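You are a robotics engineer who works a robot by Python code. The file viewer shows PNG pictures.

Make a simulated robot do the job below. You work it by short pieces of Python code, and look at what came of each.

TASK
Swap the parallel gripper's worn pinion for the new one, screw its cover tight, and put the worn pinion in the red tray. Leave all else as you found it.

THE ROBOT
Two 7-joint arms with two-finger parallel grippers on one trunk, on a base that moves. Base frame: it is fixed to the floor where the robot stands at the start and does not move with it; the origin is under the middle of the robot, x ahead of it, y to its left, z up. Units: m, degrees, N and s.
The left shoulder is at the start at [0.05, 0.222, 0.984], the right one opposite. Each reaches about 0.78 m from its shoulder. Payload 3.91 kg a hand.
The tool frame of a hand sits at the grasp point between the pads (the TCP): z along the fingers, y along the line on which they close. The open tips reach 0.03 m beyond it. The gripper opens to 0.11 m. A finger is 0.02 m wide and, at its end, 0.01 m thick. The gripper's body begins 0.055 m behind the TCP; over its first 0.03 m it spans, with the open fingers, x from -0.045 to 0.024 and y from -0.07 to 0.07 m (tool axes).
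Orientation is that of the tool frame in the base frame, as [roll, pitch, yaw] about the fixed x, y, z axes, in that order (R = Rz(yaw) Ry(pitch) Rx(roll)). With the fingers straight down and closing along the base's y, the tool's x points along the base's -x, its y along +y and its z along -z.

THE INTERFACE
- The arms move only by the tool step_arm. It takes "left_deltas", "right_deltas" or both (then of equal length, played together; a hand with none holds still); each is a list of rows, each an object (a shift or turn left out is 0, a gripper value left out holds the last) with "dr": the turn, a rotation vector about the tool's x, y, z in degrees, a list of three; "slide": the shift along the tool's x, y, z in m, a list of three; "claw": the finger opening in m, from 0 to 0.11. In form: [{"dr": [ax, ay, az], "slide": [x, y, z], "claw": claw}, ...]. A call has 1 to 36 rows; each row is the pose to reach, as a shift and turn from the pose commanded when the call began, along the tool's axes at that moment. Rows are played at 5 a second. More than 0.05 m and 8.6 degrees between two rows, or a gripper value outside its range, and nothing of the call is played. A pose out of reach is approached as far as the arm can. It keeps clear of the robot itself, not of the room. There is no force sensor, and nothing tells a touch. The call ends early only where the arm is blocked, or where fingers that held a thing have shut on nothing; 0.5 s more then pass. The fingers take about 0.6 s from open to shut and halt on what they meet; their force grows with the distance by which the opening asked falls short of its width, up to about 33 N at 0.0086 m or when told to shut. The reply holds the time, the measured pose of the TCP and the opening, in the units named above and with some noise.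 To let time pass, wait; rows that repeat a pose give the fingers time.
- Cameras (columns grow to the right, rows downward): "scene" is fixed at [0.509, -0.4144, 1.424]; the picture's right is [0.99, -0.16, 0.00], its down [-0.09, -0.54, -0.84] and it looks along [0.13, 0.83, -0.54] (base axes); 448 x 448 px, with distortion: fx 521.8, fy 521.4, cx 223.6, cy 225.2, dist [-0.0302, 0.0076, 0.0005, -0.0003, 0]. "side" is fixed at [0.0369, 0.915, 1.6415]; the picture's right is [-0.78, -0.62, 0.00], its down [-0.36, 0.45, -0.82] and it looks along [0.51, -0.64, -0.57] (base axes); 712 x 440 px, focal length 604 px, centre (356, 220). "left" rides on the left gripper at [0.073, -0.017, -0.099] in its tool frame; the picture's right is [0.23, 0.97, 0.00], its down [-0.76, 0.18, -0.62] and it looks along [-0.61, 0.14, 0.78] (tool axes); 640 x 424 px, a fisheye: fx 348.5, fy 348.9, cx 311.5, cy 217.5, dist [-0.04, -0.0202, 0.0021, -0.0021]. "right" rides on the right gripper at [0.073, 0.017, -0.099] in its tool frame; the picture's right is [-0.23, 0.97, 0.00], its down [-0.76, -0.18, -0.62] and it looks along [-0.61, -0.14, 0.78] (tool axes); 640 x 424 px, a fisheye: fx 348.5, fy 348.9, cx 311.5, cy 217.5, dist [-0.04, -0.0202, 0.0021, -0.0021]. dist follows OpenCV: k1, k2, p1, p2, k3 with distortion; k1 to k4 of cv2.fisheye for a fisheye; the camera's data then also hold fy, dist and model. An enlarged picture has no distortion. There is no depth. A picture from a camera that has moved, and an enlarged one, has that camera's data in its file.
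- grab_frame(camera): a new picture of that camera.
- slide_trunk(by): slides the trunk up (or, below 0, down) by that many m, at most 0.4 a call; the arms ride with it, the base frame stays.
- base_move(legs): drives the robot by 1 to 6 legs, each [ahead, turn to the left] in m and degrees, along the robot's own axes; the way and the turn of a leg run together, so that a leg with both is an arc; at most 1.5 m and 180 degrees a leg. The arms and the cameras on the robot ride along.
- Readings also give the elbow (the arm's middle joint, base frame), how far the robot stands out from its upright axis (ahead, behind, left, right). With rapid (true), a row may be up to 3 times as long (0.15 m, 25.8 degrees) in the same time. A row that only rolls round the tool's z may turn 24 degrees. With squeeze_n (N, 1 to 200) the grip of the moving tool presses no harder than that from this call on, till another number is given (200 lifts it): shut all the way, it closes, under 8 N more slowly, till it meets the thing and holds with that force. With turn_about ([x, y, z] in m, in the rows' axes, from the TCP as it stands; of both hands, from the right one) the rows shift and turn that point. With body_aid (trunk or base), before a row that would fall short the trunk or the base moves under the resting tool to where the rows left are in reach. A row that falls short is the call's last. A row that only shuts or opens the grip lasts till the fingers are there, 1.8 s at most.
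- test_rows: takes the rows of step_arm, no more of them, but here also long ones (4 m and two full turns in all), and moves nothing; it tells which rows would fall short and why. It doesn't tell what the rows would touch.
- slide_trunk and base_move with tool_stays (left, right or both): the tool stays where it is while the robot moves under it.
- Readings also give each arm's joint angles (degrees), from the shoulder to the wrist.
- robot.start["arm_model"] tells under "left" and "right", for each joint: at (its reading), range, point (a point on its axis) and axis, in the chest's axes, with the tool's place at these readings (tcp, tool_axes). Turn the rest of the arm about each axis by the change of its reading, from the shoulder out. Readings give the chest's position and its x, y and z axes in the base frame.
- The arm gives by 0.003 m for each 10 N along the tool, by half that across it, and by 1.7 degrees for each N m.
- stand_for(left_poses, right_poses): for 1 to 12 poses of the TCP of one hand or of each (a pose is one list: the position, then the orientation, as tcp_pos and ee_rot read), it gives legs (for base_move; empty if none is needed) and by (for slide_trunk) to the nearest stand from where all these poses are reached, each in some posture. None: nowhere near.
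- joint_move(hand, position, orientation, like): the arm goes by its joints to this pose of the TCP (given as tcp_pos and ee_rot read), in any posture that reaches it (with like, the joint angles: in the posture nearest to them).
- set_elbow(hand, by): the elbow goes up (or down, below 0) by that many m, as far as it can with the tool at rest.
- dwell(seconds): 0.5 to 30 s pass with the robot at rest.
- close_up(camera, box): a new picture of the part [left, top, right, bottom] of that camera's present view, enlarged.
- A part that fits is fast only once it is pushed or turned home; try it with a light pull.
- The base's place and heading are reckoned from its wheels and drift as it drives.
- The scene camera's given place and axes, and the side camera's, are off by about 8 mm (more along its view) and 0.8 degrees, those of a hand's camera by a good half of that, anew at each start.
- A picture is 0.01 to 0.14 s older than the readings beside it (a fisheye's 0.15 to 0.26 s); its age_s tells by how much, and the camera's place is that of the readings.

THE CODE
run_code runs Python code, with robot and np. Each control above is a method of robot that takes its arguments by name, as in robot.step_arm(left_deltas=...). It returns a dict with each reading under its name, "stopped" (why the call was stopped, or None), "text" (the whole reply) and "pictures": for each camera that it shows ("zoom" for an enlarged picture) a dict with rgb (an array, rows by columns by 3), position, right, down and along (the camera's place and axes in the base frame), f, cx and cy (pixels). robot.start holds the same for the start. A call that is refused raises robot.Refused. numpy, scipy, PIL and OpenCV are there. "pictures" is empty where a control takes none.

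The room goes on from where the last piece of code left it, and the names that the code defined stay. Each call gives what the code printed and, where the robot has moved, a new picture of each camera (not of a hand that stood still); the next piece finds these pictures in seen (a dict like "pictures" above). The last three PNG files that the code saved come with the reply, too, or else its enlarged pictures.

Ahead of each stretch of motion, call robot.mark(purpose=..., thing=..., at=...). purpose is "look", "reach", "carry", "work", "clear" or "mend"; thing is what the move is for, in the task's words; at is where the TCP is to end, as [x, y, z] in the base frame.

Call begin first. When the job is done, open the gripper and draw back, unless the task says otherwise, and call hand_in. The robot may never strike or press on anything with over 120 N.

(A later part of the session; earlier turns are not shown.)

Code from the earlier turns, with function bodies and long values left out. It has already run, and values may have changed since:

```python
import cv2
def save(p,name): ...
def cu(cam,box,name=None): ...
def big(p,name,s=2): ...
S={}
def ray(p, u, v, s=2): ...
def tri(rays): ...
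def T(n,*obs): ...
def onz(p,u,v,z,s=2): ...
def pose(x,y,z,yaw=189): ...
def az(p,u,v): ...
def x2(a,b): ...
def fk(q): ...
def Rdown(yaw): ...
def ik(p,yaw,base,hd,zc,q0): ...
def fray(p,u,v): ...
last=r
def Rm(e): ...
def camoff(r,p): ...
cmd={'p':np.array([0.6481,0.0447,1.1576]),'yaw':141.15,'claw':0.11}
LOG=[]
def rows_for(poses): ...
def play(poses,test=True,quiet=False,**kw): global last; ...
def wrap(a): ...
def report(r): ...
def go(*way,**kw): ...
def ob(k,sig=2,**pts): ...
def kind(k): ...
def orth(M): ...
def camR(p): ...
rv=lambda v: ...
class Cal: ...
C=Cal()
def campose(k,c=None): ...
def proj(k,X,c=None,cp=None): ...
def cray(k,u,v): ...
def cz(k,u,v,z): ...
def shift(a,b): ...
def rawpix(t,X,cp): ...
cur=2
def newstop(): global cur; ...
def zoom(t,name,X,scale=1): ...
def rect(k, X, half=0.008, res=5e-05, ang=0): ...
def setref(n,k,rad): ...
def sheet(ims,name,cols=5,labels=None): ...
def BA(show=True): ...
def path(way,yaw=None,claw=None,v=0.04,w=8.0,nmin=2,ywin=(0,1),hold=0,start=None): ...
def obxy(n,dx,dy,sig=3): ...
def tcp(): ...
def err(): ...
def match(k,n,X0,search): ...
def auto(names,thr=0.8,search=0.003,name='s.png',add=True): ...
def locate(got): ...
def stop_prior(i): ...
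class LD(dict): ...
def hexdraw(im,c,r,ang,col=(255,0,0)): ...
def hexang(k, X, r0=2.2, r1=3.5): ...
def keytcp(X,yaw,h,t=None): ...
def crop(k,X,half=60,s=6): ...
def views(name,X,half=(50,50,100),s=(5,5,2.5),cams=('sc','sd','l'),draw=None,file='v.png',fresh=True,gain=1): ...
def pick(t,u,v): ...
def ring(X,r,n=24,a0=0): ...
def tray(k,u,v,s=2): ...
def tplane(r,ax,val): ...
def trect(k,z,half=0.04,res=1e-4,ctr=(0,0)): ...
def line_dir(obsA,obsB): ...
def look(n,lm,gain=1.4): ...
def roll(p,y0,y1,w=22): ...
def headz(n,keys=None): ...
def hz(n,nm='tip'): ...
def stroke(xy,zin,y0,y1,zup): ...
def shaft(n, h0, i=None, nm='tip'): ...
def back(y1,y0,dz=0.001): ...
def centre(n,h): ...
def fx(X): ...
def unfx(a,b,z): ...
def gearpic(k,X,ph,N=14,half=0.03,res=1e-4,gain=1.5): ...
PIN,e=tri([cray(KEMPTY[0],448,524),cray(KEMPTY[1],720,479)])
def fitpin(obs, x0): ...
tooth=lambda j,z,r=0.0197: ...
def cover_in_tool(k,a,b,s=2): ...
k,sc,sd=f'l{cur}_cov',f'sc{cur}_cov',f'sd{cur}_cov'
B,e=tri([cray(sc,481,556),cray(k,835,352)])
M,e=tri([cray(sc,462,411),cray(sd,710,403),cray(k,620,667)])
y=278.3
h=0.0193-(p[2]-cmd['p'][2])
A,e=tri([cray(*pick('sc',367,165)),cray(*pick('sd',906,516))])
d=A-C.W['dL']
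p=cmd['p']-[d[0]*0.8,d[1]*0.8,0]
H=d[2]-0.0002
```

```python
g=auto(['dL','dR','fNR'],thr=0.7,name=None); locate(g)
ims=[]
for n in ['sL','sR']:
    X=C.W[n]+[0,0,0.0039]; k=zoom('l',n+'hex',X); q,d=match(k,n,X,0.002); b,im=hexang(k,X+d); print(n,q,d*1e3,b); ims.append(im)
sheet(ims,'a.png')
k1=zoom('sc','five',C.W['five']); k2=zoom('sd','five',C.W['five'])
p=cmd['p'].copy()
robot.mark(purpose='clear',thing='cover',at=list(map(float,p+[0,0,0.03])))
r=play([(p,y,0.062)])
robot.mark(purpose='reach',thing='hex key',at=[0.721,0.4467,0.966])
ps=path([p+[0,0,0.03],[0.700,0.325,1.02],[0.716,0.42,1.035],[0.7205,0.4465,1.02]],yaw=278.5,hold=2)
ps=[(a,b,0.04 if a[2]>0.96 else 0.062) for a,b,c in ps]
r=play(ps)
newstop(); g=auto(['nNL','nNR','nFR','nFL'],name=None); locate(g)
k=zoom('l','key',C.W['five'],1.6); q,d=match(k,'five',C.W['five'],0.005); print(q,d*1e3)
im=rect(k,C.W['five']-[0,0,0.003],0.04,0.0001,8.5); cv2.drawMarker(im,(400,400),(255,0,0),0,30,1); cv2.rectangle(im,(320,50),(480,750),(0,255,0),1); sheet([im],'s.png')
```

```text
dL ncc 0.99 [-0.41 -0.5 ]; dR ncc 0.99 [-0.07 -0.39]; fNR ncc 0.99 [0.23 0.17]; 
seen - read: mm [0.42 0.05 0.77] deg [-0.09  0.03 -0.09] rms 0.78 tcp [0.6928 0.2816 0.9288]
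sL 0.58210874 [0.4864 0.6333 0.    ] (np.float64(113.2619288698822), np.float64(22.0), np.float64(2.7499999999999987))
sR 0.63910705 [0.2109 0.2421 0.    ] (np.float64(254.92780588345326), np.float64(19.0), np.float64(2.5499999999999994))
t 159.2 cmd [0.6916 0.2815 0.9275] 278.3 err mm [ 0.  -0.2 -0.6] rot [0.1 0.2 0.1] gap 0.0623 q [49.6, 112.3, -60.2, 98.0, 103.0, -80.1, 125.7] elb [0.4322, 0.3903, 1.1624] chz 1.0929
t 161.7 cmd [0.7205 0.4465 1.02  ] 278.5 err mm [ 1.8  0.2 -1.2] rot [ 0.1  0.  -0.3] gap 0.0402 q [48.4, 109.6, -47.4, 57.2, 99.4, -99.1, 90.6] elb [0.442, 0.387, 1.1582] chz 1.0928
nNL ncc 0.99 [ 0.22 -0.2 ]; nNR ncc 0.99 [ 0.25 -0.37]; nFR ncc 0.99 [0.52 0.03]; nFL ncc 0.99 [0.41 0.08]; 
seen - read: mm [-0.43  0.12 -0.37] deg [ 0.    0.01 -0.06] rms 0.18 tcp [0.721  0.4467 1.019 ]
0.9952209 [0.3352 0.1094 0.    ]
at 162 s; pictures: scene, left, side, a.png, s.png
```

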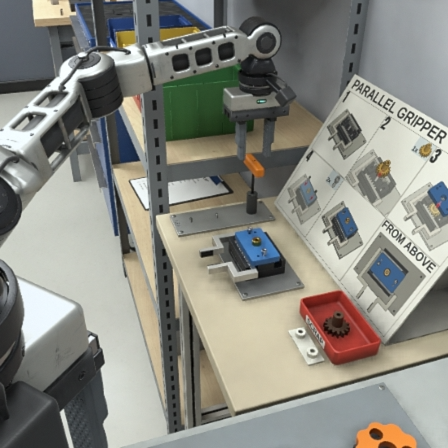

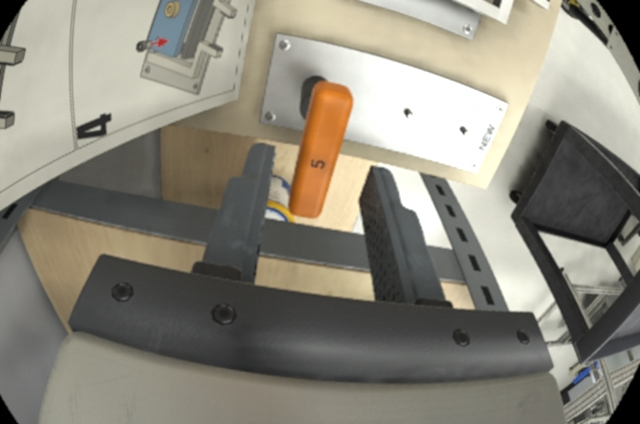

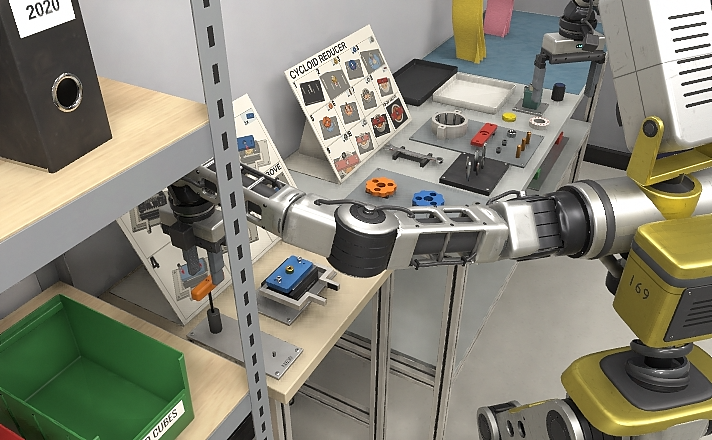

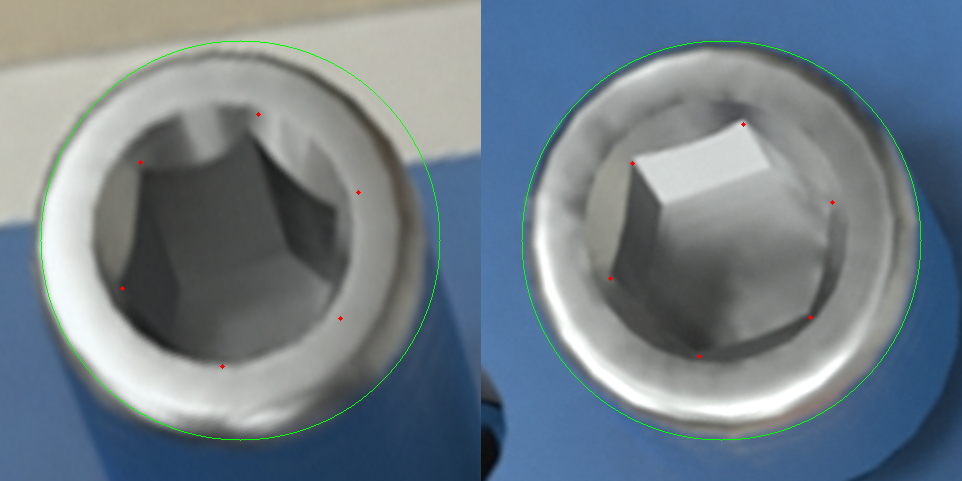

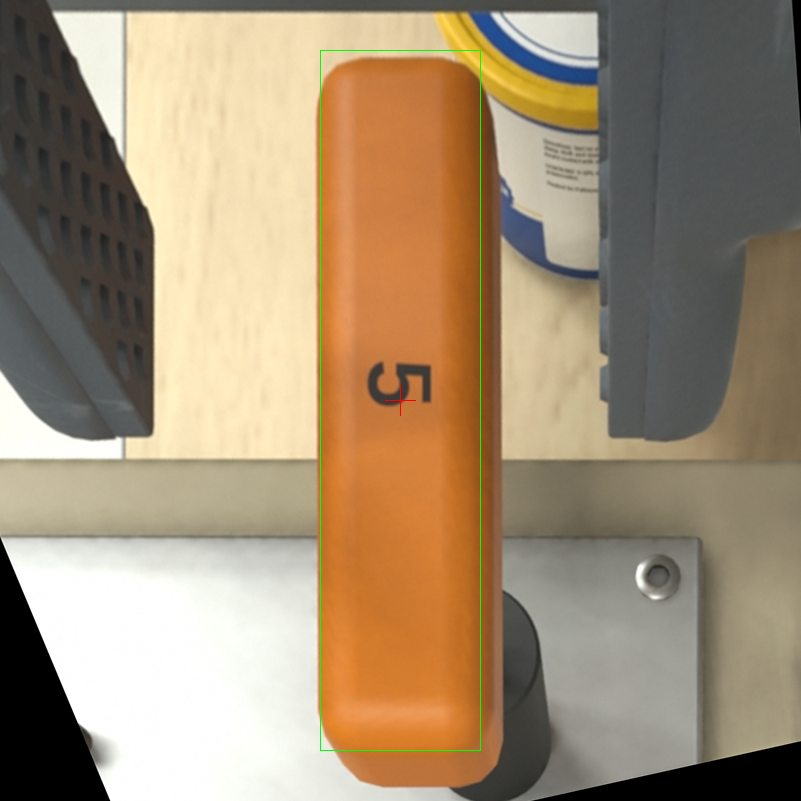

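```python
p=np.array([0.7209,0.4467,0.9665]); y=278.6; KEYHOME=p.copy()
robot.mark(purpose='reach',thing='hex key',at=list(map(float,p)))
r=play(path([p],yaw=y,v=0.02,claw=0.028)+[(p,y,0.028),(p,y,0.0)])
assert 0.015<r['left_finger_gap']<0.019
tgt=np.array([C.W['sL'][0]-0.0008,C.W['sL'][1],1.0215])
robot.mark(purpose='carry',thing='hex key to the cover screw',at=list(map(float,tgt)))
a=[(p+[0,0,h],y,None) for h in (0.004,0.014,0.028,0.042,0.054)]
a+=path([[0.718,0.435,1.033],[0.692,0.335,1.032],tgt],yaw=287.5,start=a[-1][:2],v=0.03,hold=2)
r=play(a)
print(hz('sL')); x,w=shaft('sL',0.013); print(x*1e3,w)
g=auto(['dR','fNR','fFR','fFL'],thr=0.7,name=None); pp,R=locate(g); TIP=np.array([0,0,0.1006]); tipw=pp+R@TIP; print((tipw-C.W['sL'])*1e3)
views('tip',C.W['sL']+[0,0,0.005],draw=np.r_[ring(tipw,0.0028,6,cmd['yaw']+30),ring(C.W['sL']+[0,0,0.004],0.005)],gain=1.4)
```

```text
t 163.4 cmd [0.7209 0.4467 0.9665] 278.6 err mm [ 0.3  0.4 -0.8] rot [-0.1  0.1  0. ] gap 0.0168 q [53.0, 109.9, -61.4, 61.0, 103.5, -90.0, 91.8] elb [0.438, 0.3924, 1.1505] chz 1.0928
t 166.9 cmd [0.6871 0.3141 1.0215] 287.5 err mm [1.3 1.1 1.2] rot [ 0.1 -0.3  0.1] gap 0.0168 q [52.8, 115.8, -48.3, 91.1, 105.7, -96.6, 128.5] elb [0.4119, 0.402, 1.1738] chz 1.0928
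[3.86, 3.88]
[-0.5766 -1.4179] [np.float64(5.0), np.float64(5.0)]
dR ncc 0.90 [0.8  0.47]; fNR out of view
fFR out of view
fFL ncc 0.91 [1.05 0.76]; 
seen - read: mm [-0.9  -0.46 -0.47] deg [-0.01  0.02  0.02] rms 0.21 tcp [0.6868 0.3142 1.0216]
[-0.9151 -0.1796 10.4215]
at 167 s; pictures: scene, left, side, v.png
```

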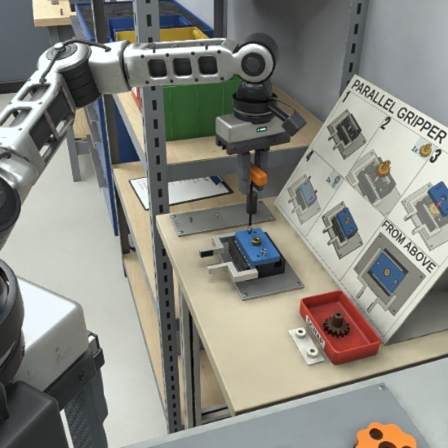

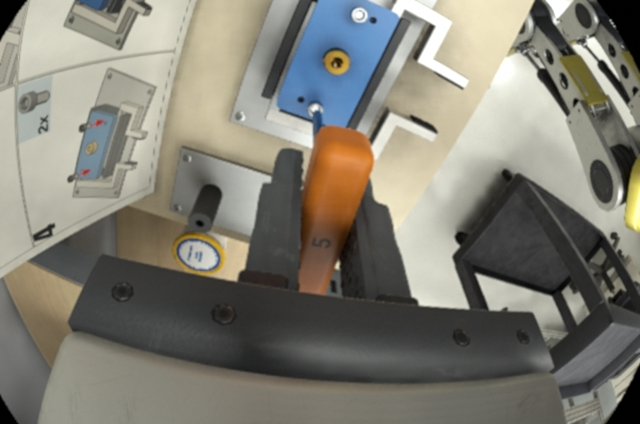

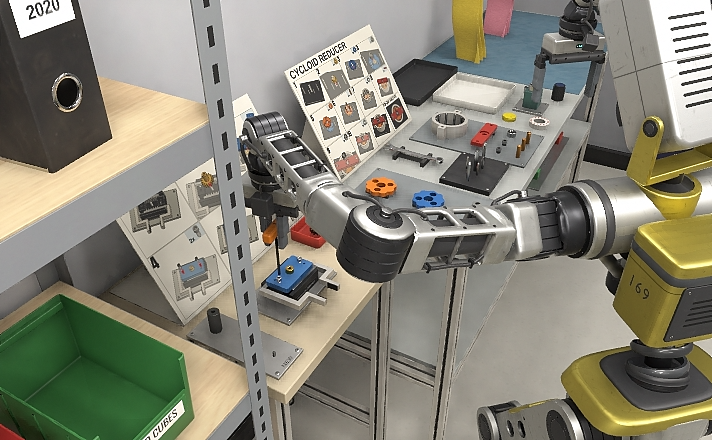

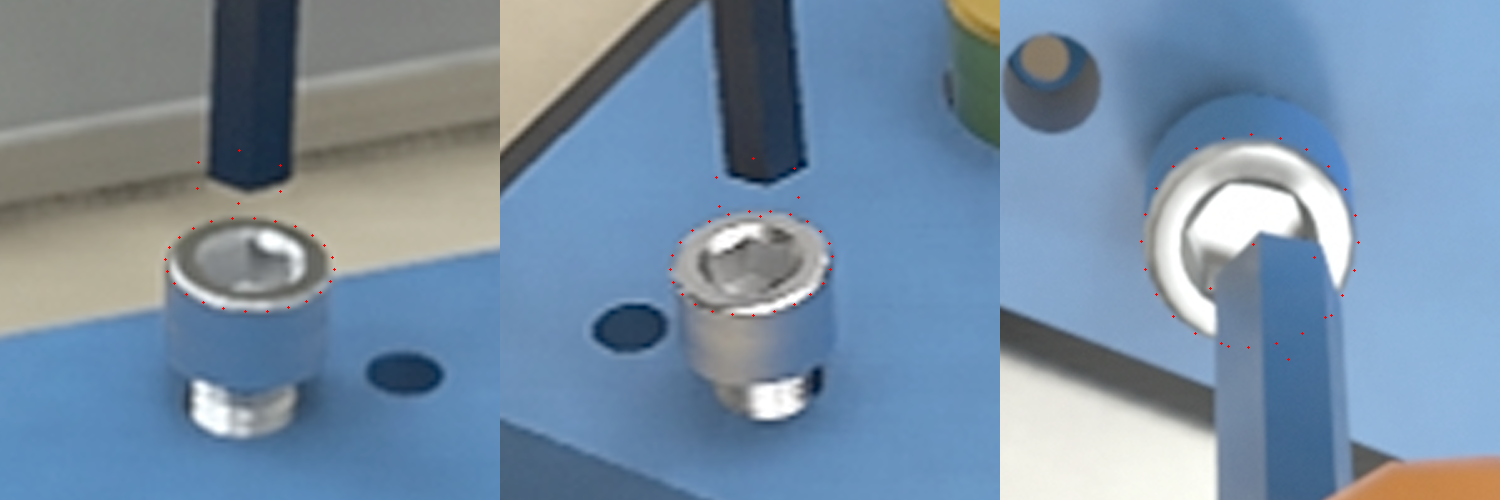

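```python
X,e=tri([cray(*pick('sc',251,170)),cray(*pick('sd',766,162))]); print((X-C.W['sL'])*1e3,e,'in tool',R.T@(X-pp)*1e3)
for z in (0.1,0.101): print(tplane(tray(*pick('l',1292,238)),2,z)*1e3-[2.3,0,0])
print('first grip', tplane(tray('l6_tip',653.5,616.5),2,0.0951)*1e3-[2.3,0,0])
```

```text
[-0.5681 -1.3839 11.5379] [0.00010790687666002339, 0.00010790687666016695] in tool [ 1.2559  0.0323 99.4869]
[  0.9825   0.1919 100.    ]
[  0.6136   0.2973 101.    ]
first grip [-0.0555 -0.3685 95.1   ]
at 167 s; pictures: none, as the robot has not moved
```

```python
TA=np.array([0.0011,0.0001,0.0])
def axis_now(): return cmd['p']+Rdown(cmd['yaw'])@TA
def playax(poses,**kw):
    # poses of the key's axis at TCP height
    p0=cmd['p'].copy(); cmd['p']=axis_now(); n=len(LOG)
    try: r=play(poses,quiet=True,turn_about=[float(v) for v in TA],**kw)
    finally:
        cmd['p']=cmd['p']-Rdown(cmd['yaw'])@TA
    report(r); return r
def stroke2(xy,zin,y0,y1,zup):
    z=cmd['p'][2]; P_=lambda z:np.array([xy[0],xy[1],z])
    poses=[(P_(z-0.0003),y0,None),(P_(z+(zin-z)*0.4),y0,None),(P_(z+(zin-z)*0.8),y0,None),(P_(zin),y0,None)]+roll(P_(zin),y0,y1,23.5)
    if zup: poses+=[(P_(zin+0.0015),y1,None),(P_((zin+zup)/2+0.001),y1,None),(P_(zup),y1,None)]
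    return playax(poses)
def back2(y0,dz=0.001):
    p=axis_now(); return playax(roll(p,cmd['yaw'],y0,23.5)+[(p-[0,0,dz],y0,None)])
def centre2(n,h):
    h_=hz(n); x,w=shaft(n,h+0.007); print('head',h_,'shaft off',np.round(x*1e3,2),np.array(w))
    assert min(w)>4.3 and max(w)<6.3 and np.linalg.norm(x)<0.0025
    return axis_now()[:2]-x
XL=axis_now()[:2]+[0.00057,0.0014]
robot.mark(purpose='work',thing='screw the cover down',at=[*map(float,XL),1.0095])
playax([(np.array([*XL,z]),287.5,None) for z in (1.019,1.0168,1.016,1.016)])
XL=centre2('sL',0.004)
stroke2(XL,1.0095,287.5,-5,1.0168); print(hz('sL'))
views('tip',C.W['sL']+[0,0,0.003],gain=1.4); print(shaft('sL',0.011))
```

```text
t 167.9 cmd [0.6877 0.3155 1.016 ] 287.5 err mm [-0.5  0.1 -0.1] rot [ 0.1 -0.3  0. ] gap 0.0168 q [53.0, 115.9, -49.8, 91.4, 105.7, -95.3, 128.2] elb [0.413, 0.3985, 1.1727] chz 1.0928
head [3.84, 3.86] shaft off [-0.14  0.16] [5. 5.]
t 173.0 cmd [0.6869 0.3145 1.0168] -5.0 err mm [0.4 0.1 0.1] rot [ 0.1 -0.2  0.2] gap 0.0168 q [68.9, 111.1, -56.3, 92.0, 97.9, -103.3, -161.9] elb [0.4208, 0.404, 1.1403] chz 1.0934
[3.06, 3.08]
(array([ 0.0003, -0.0006]), [np.float64(5.0), np.float64(5.0)])
at 173 s; pictures: scene, left, side, v.png
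```

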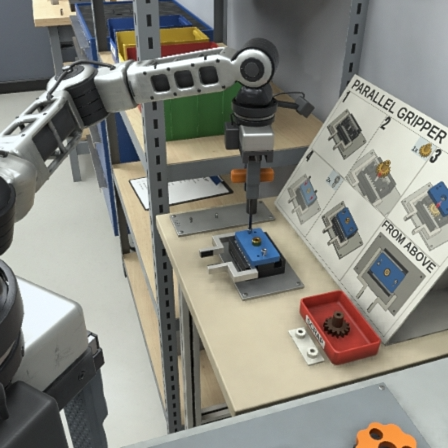

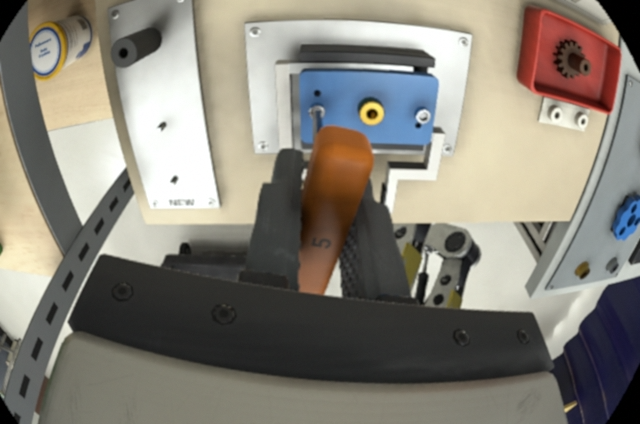

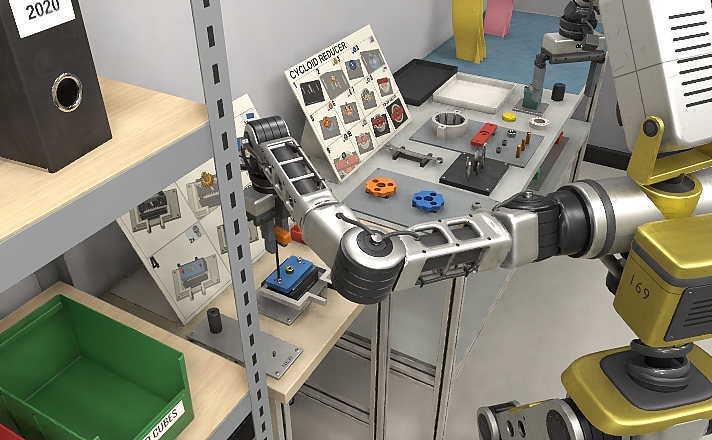

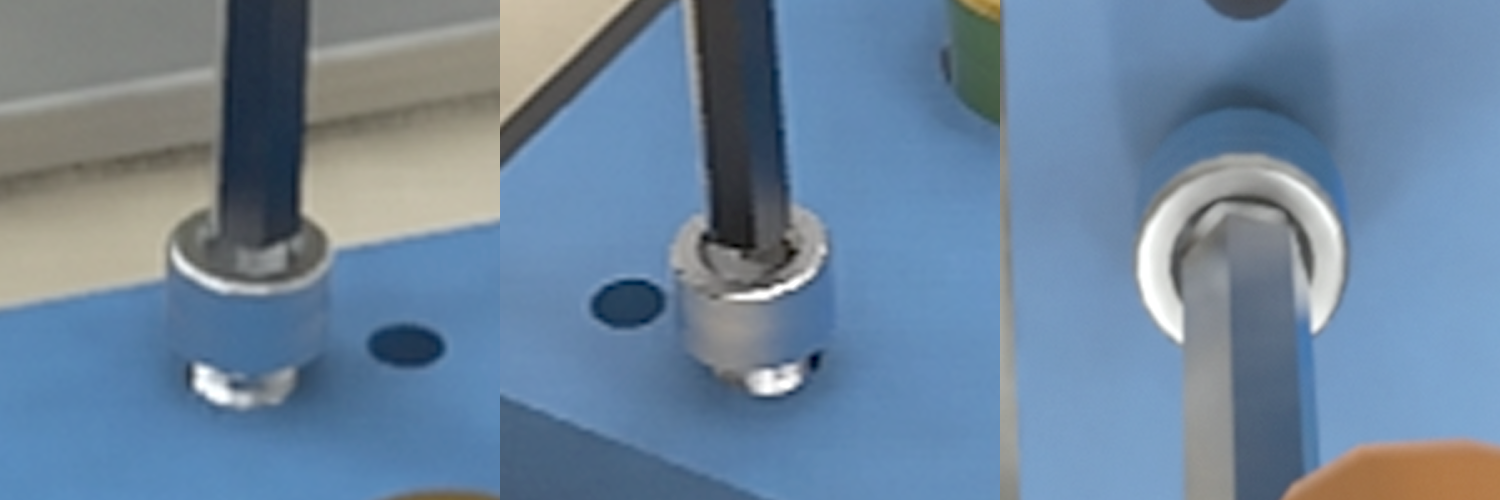

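```python
robot.mark(purpose='work',thing='screw the cover down',at=[*map(float,XL),1.007])
h=[3.07]
for j in range(1,4):
    exp=3.07-0.833*(j-1); assert abs(h[0]-exp)<0.2,(h,exp)
    back2(299.5); XL=centre2('sL',exp*1e-3)
    stroke2(XL,1.0095-0.00083*j,299.5,-5,1.0168-0.00083*j); h=hz('sL'); print(h)
back2(299.5); XL=centre2('sL',0.0006)
views('tip',C.W['sL']+[0,0,0.001],gain=1.4)
```

```text
t 176.6 cmd [0.6876 0.3153 1.0158] 299.5 err mm [0.3 0.4 0.1] rot [ 0.   0.1 -0.2] gap 0.0168 q [51.9, 115.9, -49.0, 91.3, 105.7, -95.3, 140.3] elb [0.415, 0.3967, 1.1751] chz 1.0929
head [3.06, 3.08] shaft off [ 0.65 -0.56] [5.  4.9]
t 181.7 cmd [0.6863 0.3151 1.016 ] -5.0 err mm [-0.3  1.2  0.6] rot [-0.1  0.   0. ] gap 0.0168 q [69.0, 111.2, -56.7, 91.7, 98.1, -103.3, -162.5] elb [0.4205, 0.4063, 1.1356] chz 1.0945
[2.22, 2.24]
t 185.4 cmd [0.6869 0.3159 1.015 ] 299.5 err mm [ 0.2 -0.7  0. ] rot [-0.2 -0.1  0.2] gap 0.0168 q [52.6, 116.1, -50.0, 91.7, 105.8, -95.0, 140.5] elb [0.4124, 0.3965, 1.1733] chz 1.0946
head [2.2, 2.24] shaft off [-1.18 -0.75] [5.  4.9]
t 190.3 cmd [0.6875 0.3158 1.0151] -5.0 err mm [ 0.7 -0.1  0.2] rot [0.2 0.  0. ] gap 0.0168 q [68.7, 110.8, -56.1, 91.3, 97.8, -103.6, -162.5] elb [0.424, 0.404, 1.1365] chz 1.0916
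[1.4, 1.42]
t 194.0 cmd [0.6881 0.3166 1.0141] 299.5 err mm [0.  0.9 1.7] rot [0.2 0.1 0. ] gap 0.0168 q [54.5, 115.3, -50.9, 91.5, 104.4, -95.7, 140.4] elb [0.4142, 0.4005, 1.1717] chz 1.0949
head [1.4, 1.42] shaft off [1.09 1.07] [4.9 4.9]
t 198.9 cmd [0.6864 0.3147 1.0143] -5.0 err mm [ 0.9 -0.   1.1] rot [ 0.  -0.2  0.1] gap 0.0168 q [69.4, 111.4, -57.2, 92.0, 97.9, -102.8, -162.3] elb [0.4204, 0.4053, 1.1365] chz 1.0946
[0.56, 0.58]
t 202.5 cmd [0.687  0.3156 1.0133] 299.5 err mm [1.3 0.  1. ] rot [0.3 0.  0.1] gap 0.0168 q [54.2, 115.5, -50.8, 92.0, 104.7, -95.3, 140.7] elb [0.4127, 0.4012, 1.1712] chz 1.095
head [0.58, 0.6] shaft off [0.11 0.21] [5.  4.9]
at 203 s; pictures: scene, left, side, v.png
```

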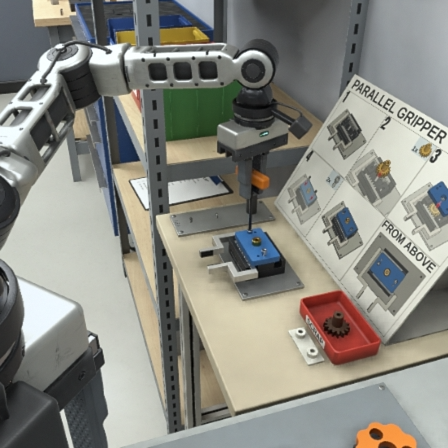

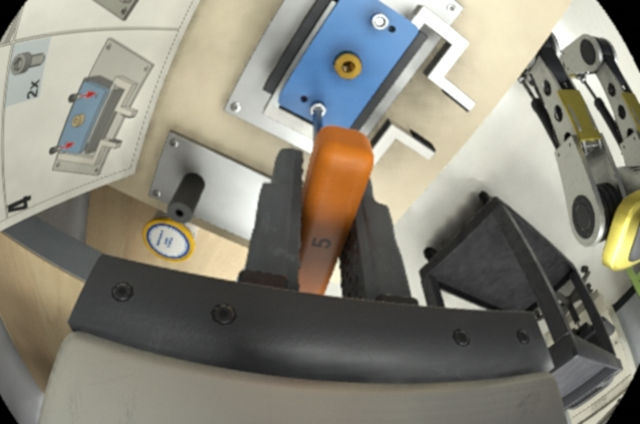

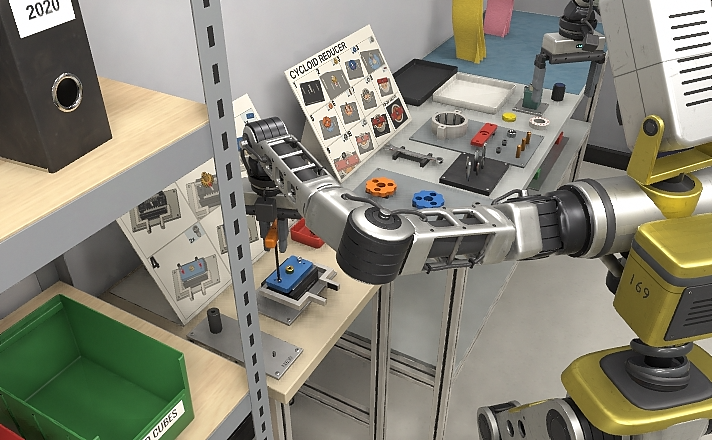

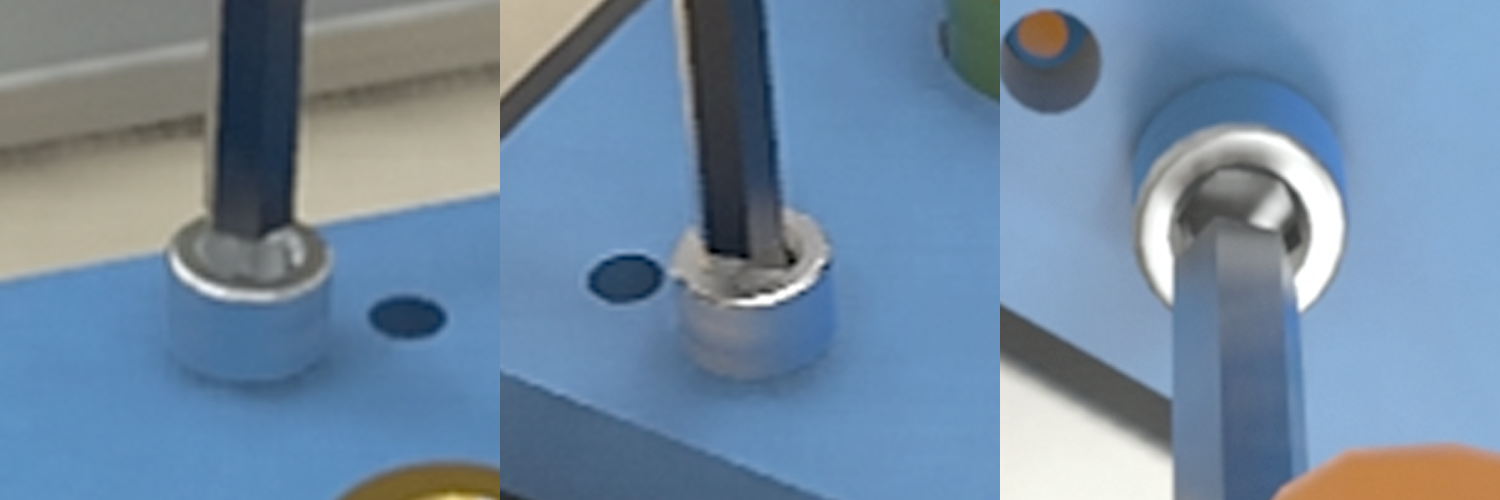

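```python
def handle():
    k=f'l{cur}_hand'; S[k]=cu('left',[230,90,440,300]); im=trect(k,-0.011,0.04,1e-4).astype(float)
    m=(im[...,0]-im[...,2])/(im.sum(2)+20); rows=np.arange(130,480,5); xs=[]
    for r_ in rows:
        v=m[r_,440:560]; thr=(np.median(v[:20])+np.median(v[-15:]))/2; j=np.argmax(v<thr); xs.append(440+j-(thr-v[j])/(v[j-1]-v[j]+1e-9))
    a=np.polyfit(rows,xs,1); return round(float(np.degrees(np.arctan(a[0]))),2),round(float((np.polyval(a,400)-400)/10),2)
print('handle',handle())
robot.mark(purpose='work',thing='screw the cover tight',at=[*map(float,XL),1.0058])
stroke2(XL,1.0058,299.5,58,None); print(hz('sL'),handle())
def nudge(d):
    p=axis_now(); y=cmd['yaw']; playax([(p,y-d*0.5,None),(p,y-d,None),(p,y-d,None)])
    return wrap(last['left_ee_rot'][2]-cmd['yaw']),last['left_finger_gap']
for j in range(6):
    lag,gap=nudge(8); h=hz('sL'); tw=handle(); print(h,tw)
    if lag>0.6 or gap>0.0171: break
views('tip',C.W['sL']+[0,0,0.001],gain=1.4)
```

```text
handle (0.15, 8.74)
t 206.4 cmd [0.6867 0.3135 1.0058] 58.0 err mm [ 0.9 -0.2  1.6] rot [ 0.  -0.2  0.2] gap 0.0168 q [69.0, 111.3, -58.3, 92.6, 98.0, -101.5, -98.9] elb [0.4215, 0.4055, 1.139] chz 1.0951
[-0.12, -0.14] (-0.7, 8.38)
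t 207.1 cmd [0.6866 0.3136 1.0058] 50.0 err mm [0.7 0.  1.6] rot [ 0.  -0.3  0. ] gap 0.0168 q [69.2, 111.5, -58.5, 92.7, 98.0, -101.4, -106.9] elb [0.4198, 0.4066, 1.1373] chz 1.095
[-0.14, -0.16] (-0.45, 8.47)
t 207.9 cmd [0.6865 0.3137 1.0058] 42.0 err mm [1.6 1.3 2.4] rot [-0.3 -0.1  0.3] gap 0.0168 q [69.3, 111.5, -58.6, 92.6, 98.1, -101.3, -114.8] elb [0.4207, 0.4035, 1.1337] chz 1.095
[-0.14, -0.16] (0.09, 8.62)
t 208.7 cmd [0.6864 0.3138 1.0058] 34.0 err mm [1.5 1.1 2.4] rot [-0.2 -0.3  0.4] gap 0.0168 q [69.4, 111.6, -58.7, 92.7, 98.0, -101.3, -122.7] elb [0.4207, 0.4035, 1.1337] chz 1.095
[-0.14, -0.16] (0.5, 8.8)
t 209.5 cmd [0.6863 0.3139 1.0058] 26.0 err mm [1.5 1.1 2.4] rot [ 0.  -0.4  0.5] gap 0.0168 q [69.6, 111.6, -58.8, 92.8, 98.0, -101.3, -130.5] elb [0.4199, 0.4065, 1.1358] chz 1.095
[-0.16, -0.18] (1.11, 8.99)
t 210.3 cmd [0.6863 0.3141 1.0058] 18.0 err mm [1.6 1.  2.4] rot [-0.1 -0.3  0.8] gap 0.0168 q [69.6, 111.5, -58.8, 92.6, 98.0, -101.5, -138.3] elb [0.4175, 0.4053, 1.1363] chz 1.095
[-0.16, -0.18] (1.58, 9.13)
at 210 s; pictures: scene, left, side, v.png
```

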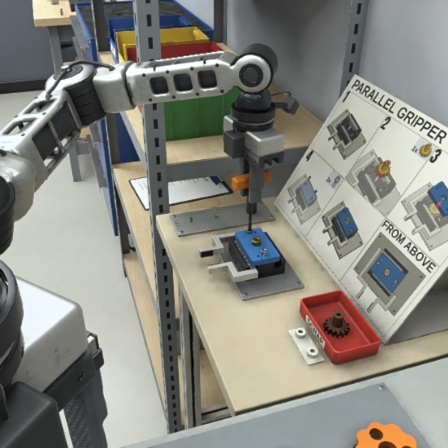

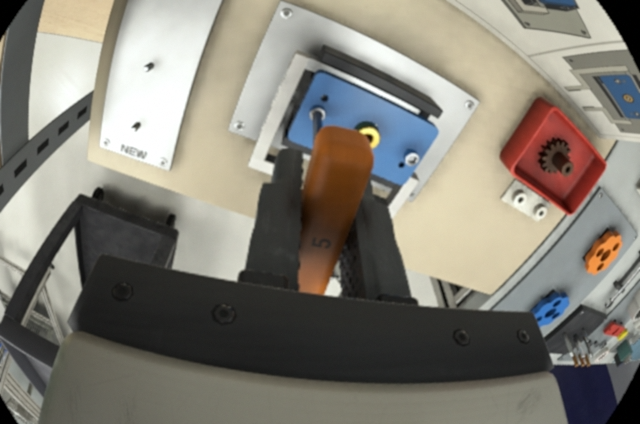

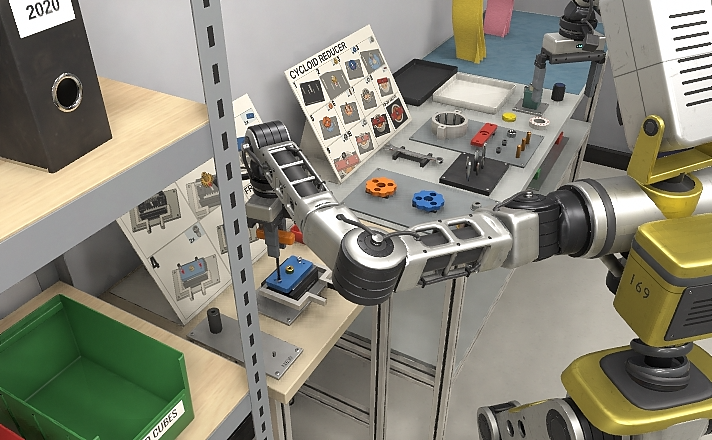

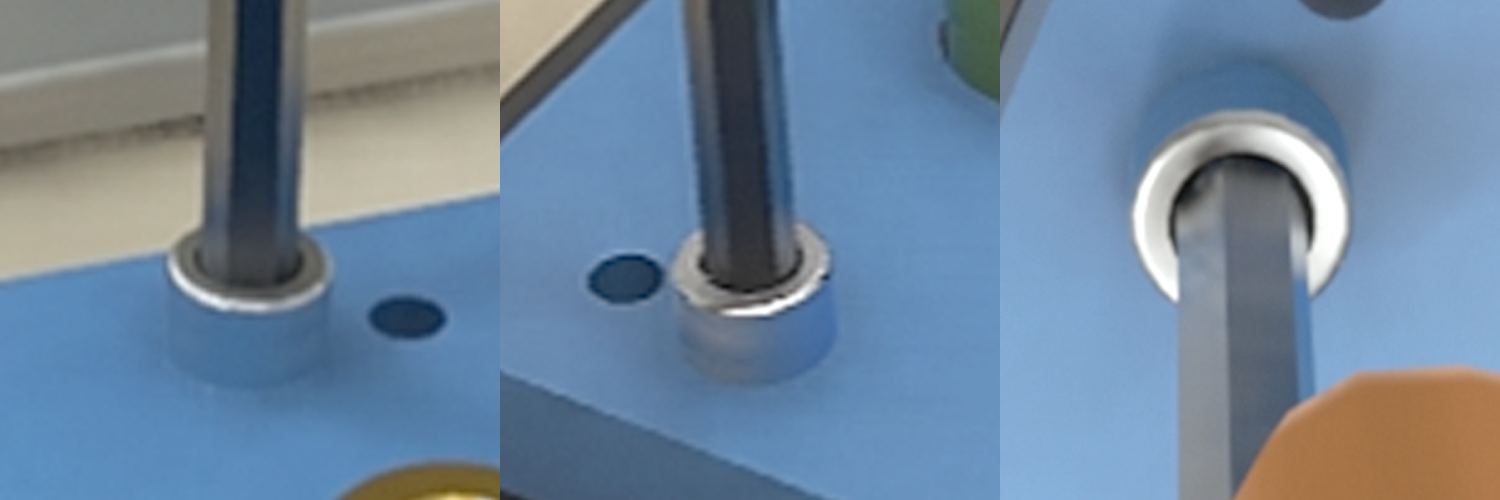

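```python
tw0=1.58
for j in range(4):
    lag,gap=nudge(7); h=hz('sL'); tw=handle(); print(h,tw)
    if gap>0.0172 or tw[0]-tw0>1.5: break
    tw0=tw[0]
views('tip',C.W['sL']+[0,0,0.001],gain=1.4); big(S[f'l{cur}_hand'],'a.png',1)
```

```text
t 211.3 cmd [0.6863 0.3142 1.0058] 11.0 err mm [2.  1.  2.4] rot [0.  0.  0.7] gap 0.0168 q [69.6, 111.3, -58.7, 92.4, 97.9, -101.7, -145.5] elb [0.4186, 0.4076, 1.1364] chz 1.095
[-0.18, -0.18] (1.07, 8.87)
t 212.1 cmd [0.6862 0.3144 1.0058] 4.0 err mm [1.9 1.  2.4] rot [ 0.  -0.2  0.9] gap 0.0168 q [69.7, 111.4, -58.8, 92.5, 97.9, -101.6, -152.2] elb [0.4186, 0.4076, 1.1364] chz 1.095
[-0.16, -0.2] (0.71, 8.73)
t 213.0 cmd [0.6863 0.3145 1.0058] -3.0 err mm [-0.2 -1.1  1.5] rot [-0.1 -0.3  0.8] gap 0.0168 q [70.0, 111.6, -59.0, 92.7, 98.0, -101.4, -159.4] elb [0.4169, 0.4053, 1.1371] chz 1.095
[-0.18, -0.2] (0.65, 8.62)
t 213.7 cmd [0.6863 0.3146 1.0058] -10.0 err mm [ 0.2 -1.2  1.5] rot [-0.1 -0.2  1.2] gap 0.0169 q [69.9, 111.4, -59.0, 92.3, 97.9, -101.7, -166.0] elb [0.4192, 0.4052, 1.1394] chz 1.095
[-0.16, -0.18] (0.79, 8.64)
at 214 s; pictures: scene, left, side, v.png, a.png
```

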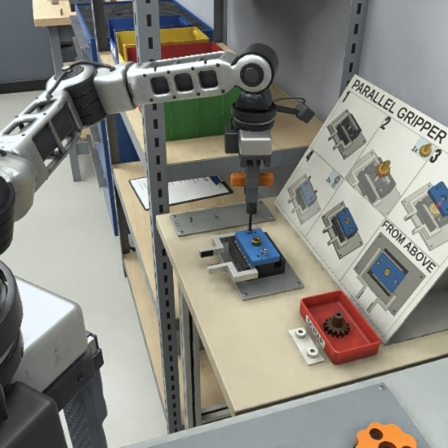

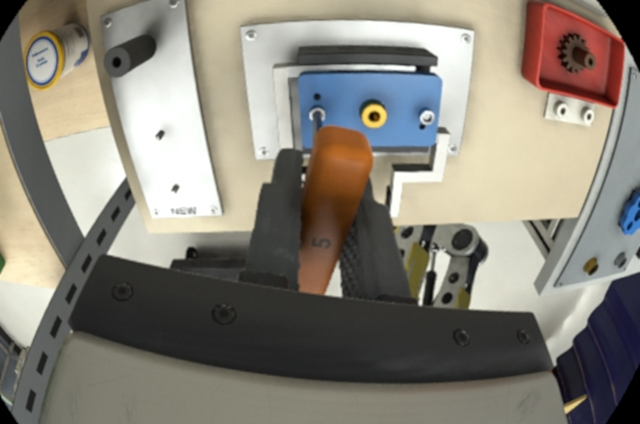

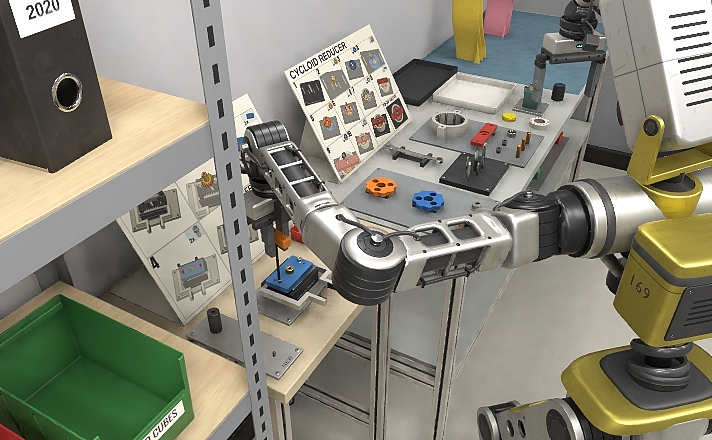

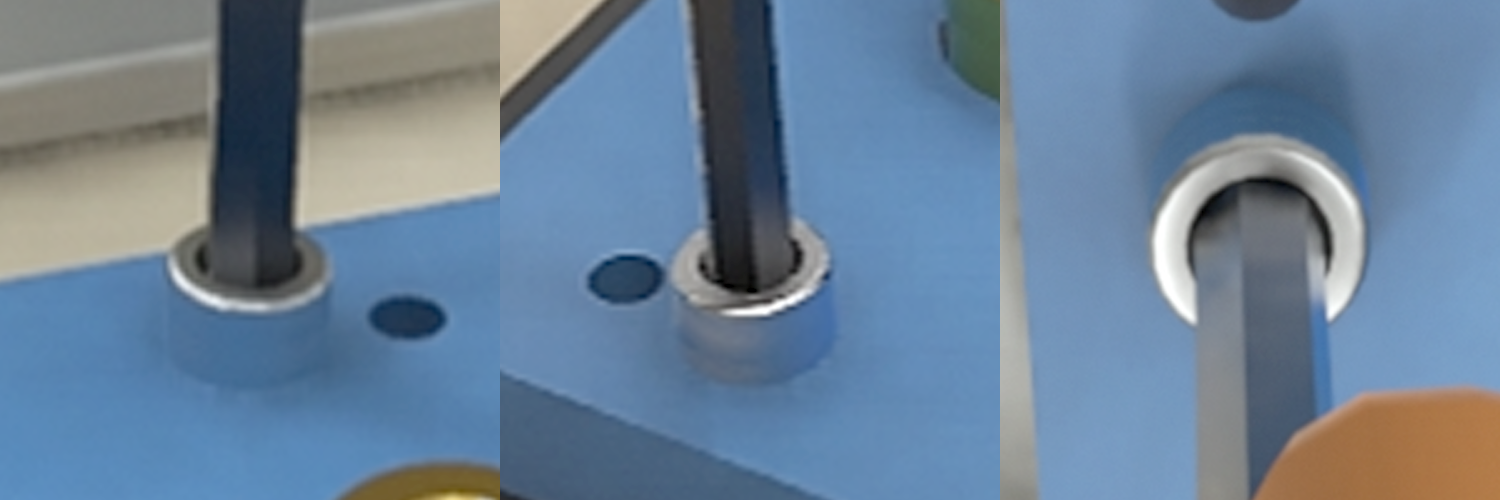

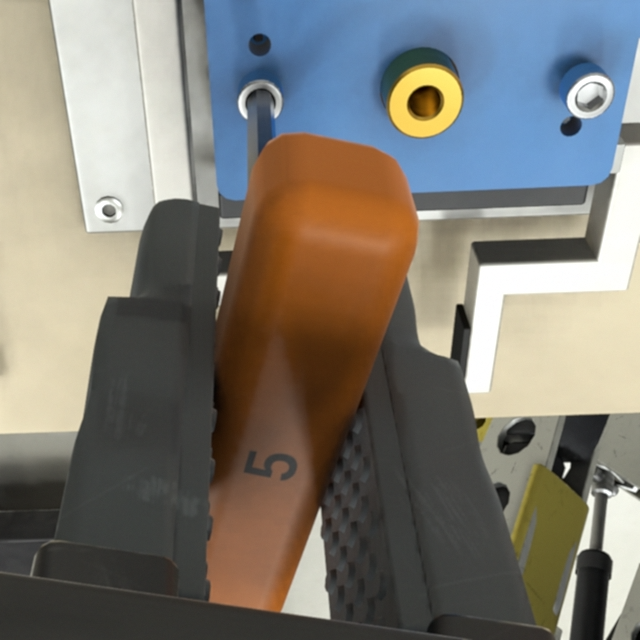

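```python
XLfin=axis_now()[:2].copy()
p=axis_now(); XR=XLfin+(C.W['sR']-C.W['sL'])[:2]
robot.mark(purpose='carry',thing='hex key to the second cover screw',at=[*map(float,XR),1.017])
a=[(p,-5.5,None),(p+[0,0,0.002],-4.5,None),(p+[0,0,0.008],-4.5,None)]
a+=path([[p[0]+0.002,p[1]-0.012,1.023],[XR[0]-0.001,XR[1]+0.008,1.024],[*XR,1.020]],yaw=35,start=a[-1][:2],w=8.2)
a+=roll(a[-1][0],35,289,23.5)+[(np.array([*XR,1.017]),289,None)]*2
r=playax(a)
print(hz('sR')); x,w=shaft('sR',0.011); print(x*1e3,w)
views('tip',C.W['sR']+[0,0,0.004],draw=ring(C.W['sR']+[0,0,0.004],0.005),gain=1.4)
```

```text
t 219.1 cmd [0.6969 0.2481 1.017 ] 289.0 err mm [ 1.1 -0.2 -0.5] rot [0. 0. 0.] gap 0.0168 q [60.8, 104.1, -46.7, 95.6, 98.4, -104.1, 143.1] elb [0.4563, 0.3877, 1.1352] chz 1.093
[3.86, 3.86]
[ 0.1417 -0.0877] [np.float64(5.0), np.float64(5.1)]
at 219 s; pictures: scene, left, side, v.png
```

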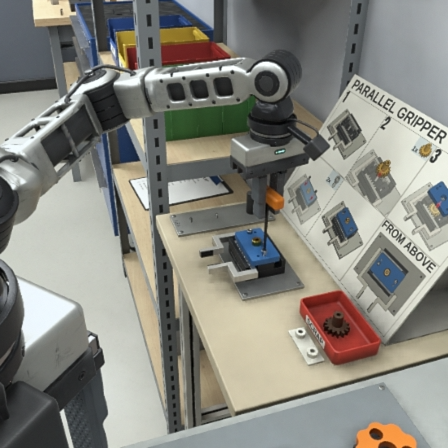

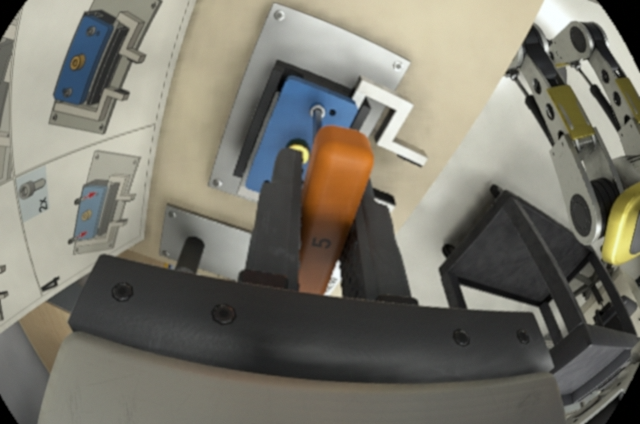

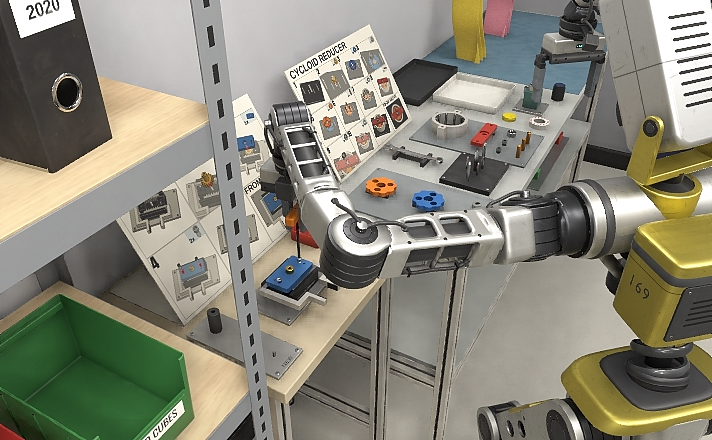

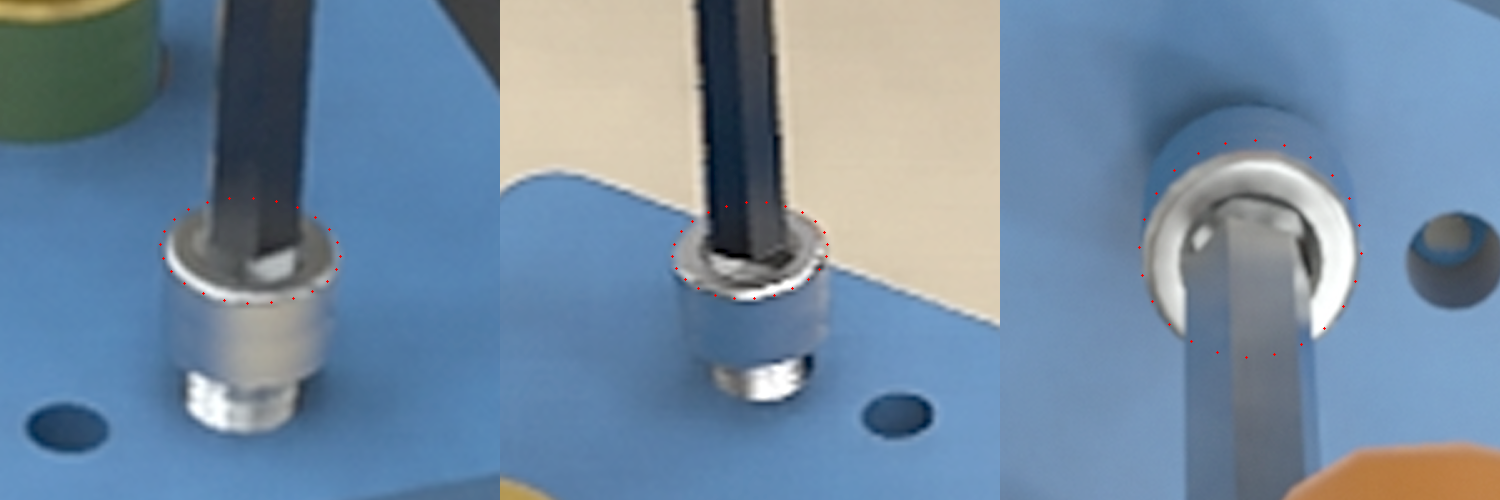

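```python
XR=axis_now()[:2]-x
robot.mark(purpose='work',thing='screw the cover down',at=[*map(float,XR),1.0083])
stroke2(XR,1.0108,289,-17,1.0178); h=hz('sR'); print(h)
for j in range(1,4):
    exp=3.86-0.837*j; assert abs(h[0]-exp)<0.2,(h,exp)
    back2(287.5); XR=centre2('sR',exp*1e-3)
    stroke2(XR,1.0108-0.00083*j,287.5,-17,1.0178-0.00083*j); h=hz('sR'); print(h)
back2(287.5); XR=centre2('sR',0.0006)
views('tip',C.W['sR']+[0,0,0.001],gain=1.4)
```

```text
t 224.0 cmd [0.696  0.2475 1.0178] -17.0 err mm [-0.   0.1 -0.7] rot [0.2 0.  0. ] gap 0.0168 q [67.2, 102.9, -50.8, 96.0, 96.8, -106.3, -162.3] elb [0.4596, 0.3905, 1.1232] chz 1.093
[3.02, 2.98]
t 227.6 cmd [0.6968 0.2482 1.0168] 287.5 err mm [ 1.2 -0.8  1.7] rot [ 0.   0.1 -0.1] gap 0.0168 q [62.8, 103.6, -47.7, 95.6, 97.9, -105.0, 141.8] elb [0.4578, 0.3874, 1.1318] chz 1.0934
head [3.02, 3.0] shaft off [-0.4  -0.39] [5.  5.1]
t 232.5 cmd [0.6964 0.2479 1.017 ] -17.0 err mm [ 1.4 -0.6  1.2] rot [0. 0. 0.] gap 0.0168 q [67.1, 102.8, -50.6, 95.7, 96.8, -106.4, -162.5] elb [0.4553, 0.3863, 1.1212] chz 1.0923
[2.18, 2.16]
t 236.2 cmd [0.6972 0.2486 1.016 ] 287.5 err mm [ 1.1  0.  -0.3] rot [-0.2  0.  -0.2] gap 0.0168 q [62.6, 103.8, -48.1, 95.6, 98.1, -104.4, 141.5] elb [0.4542, 0.387, 1.1298] chz 1.094
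head [2.18, 2.18] shaft off [-0.64 -0.1 ] [5.1 5.1]
t 241.2 cmd [0.6971 0.248  1.0161] -17.0 err mm [ 0.1 -0.4  0.6] rot [ 0.  -0.1  0.3] gap 0.0168 q [71.1, 102.2, -53.9, 95.8, 95.8, -107.0, -162.1] elb [0.4593, 0.3849, 1.1207] chz 1.0943
[1.32, 1.32]
t 244.9 cmd [0.6979 0.2487 1.0151] 287.5 err mm [ 0.8  0.1 -0.1] rot [-0.2  0.  -0.2] gap 0.0168 q [62.8, 103.6, -48.3, 95.2, 97.9, -104.5, 141.2] elb [0.4583, 0.3862, 1.1313] chz 1.0943
head [1.32, 1.34] shaft off [0.73 0.44] [5.  5.1]
t 249.8 cmd [0.6964 0.2476 1.0153] -17.0 err mm [ 0.5 -1.4  0.9] rot [ 0.2  0.  -0.2] gap 0.0168 q [69.7, 102.4, -52.9, 95.9, 96.0, -106.7, -162.4] elb [0.4618, 0.3878, 1.1219] chz 1.094
[0.5, 0.46]
t 253.4 cmd [0.6971 0.2482 1.0143] 287.5 err mm [ 1.  -0.7  0.5] rot [-0.1  0.   0.1] gap 0.0168 q [63.5, 103.6, -48.9, 95.7, 97.7, -104.5, 141.8] elb [0.4597, 0.3858, 1.1312] chz 1.0941
head [0.5, 0.48] shaft off [ 0.05 -0.16] [5.  5.1]
at 253 s; pictures: scene, side, v.png
```

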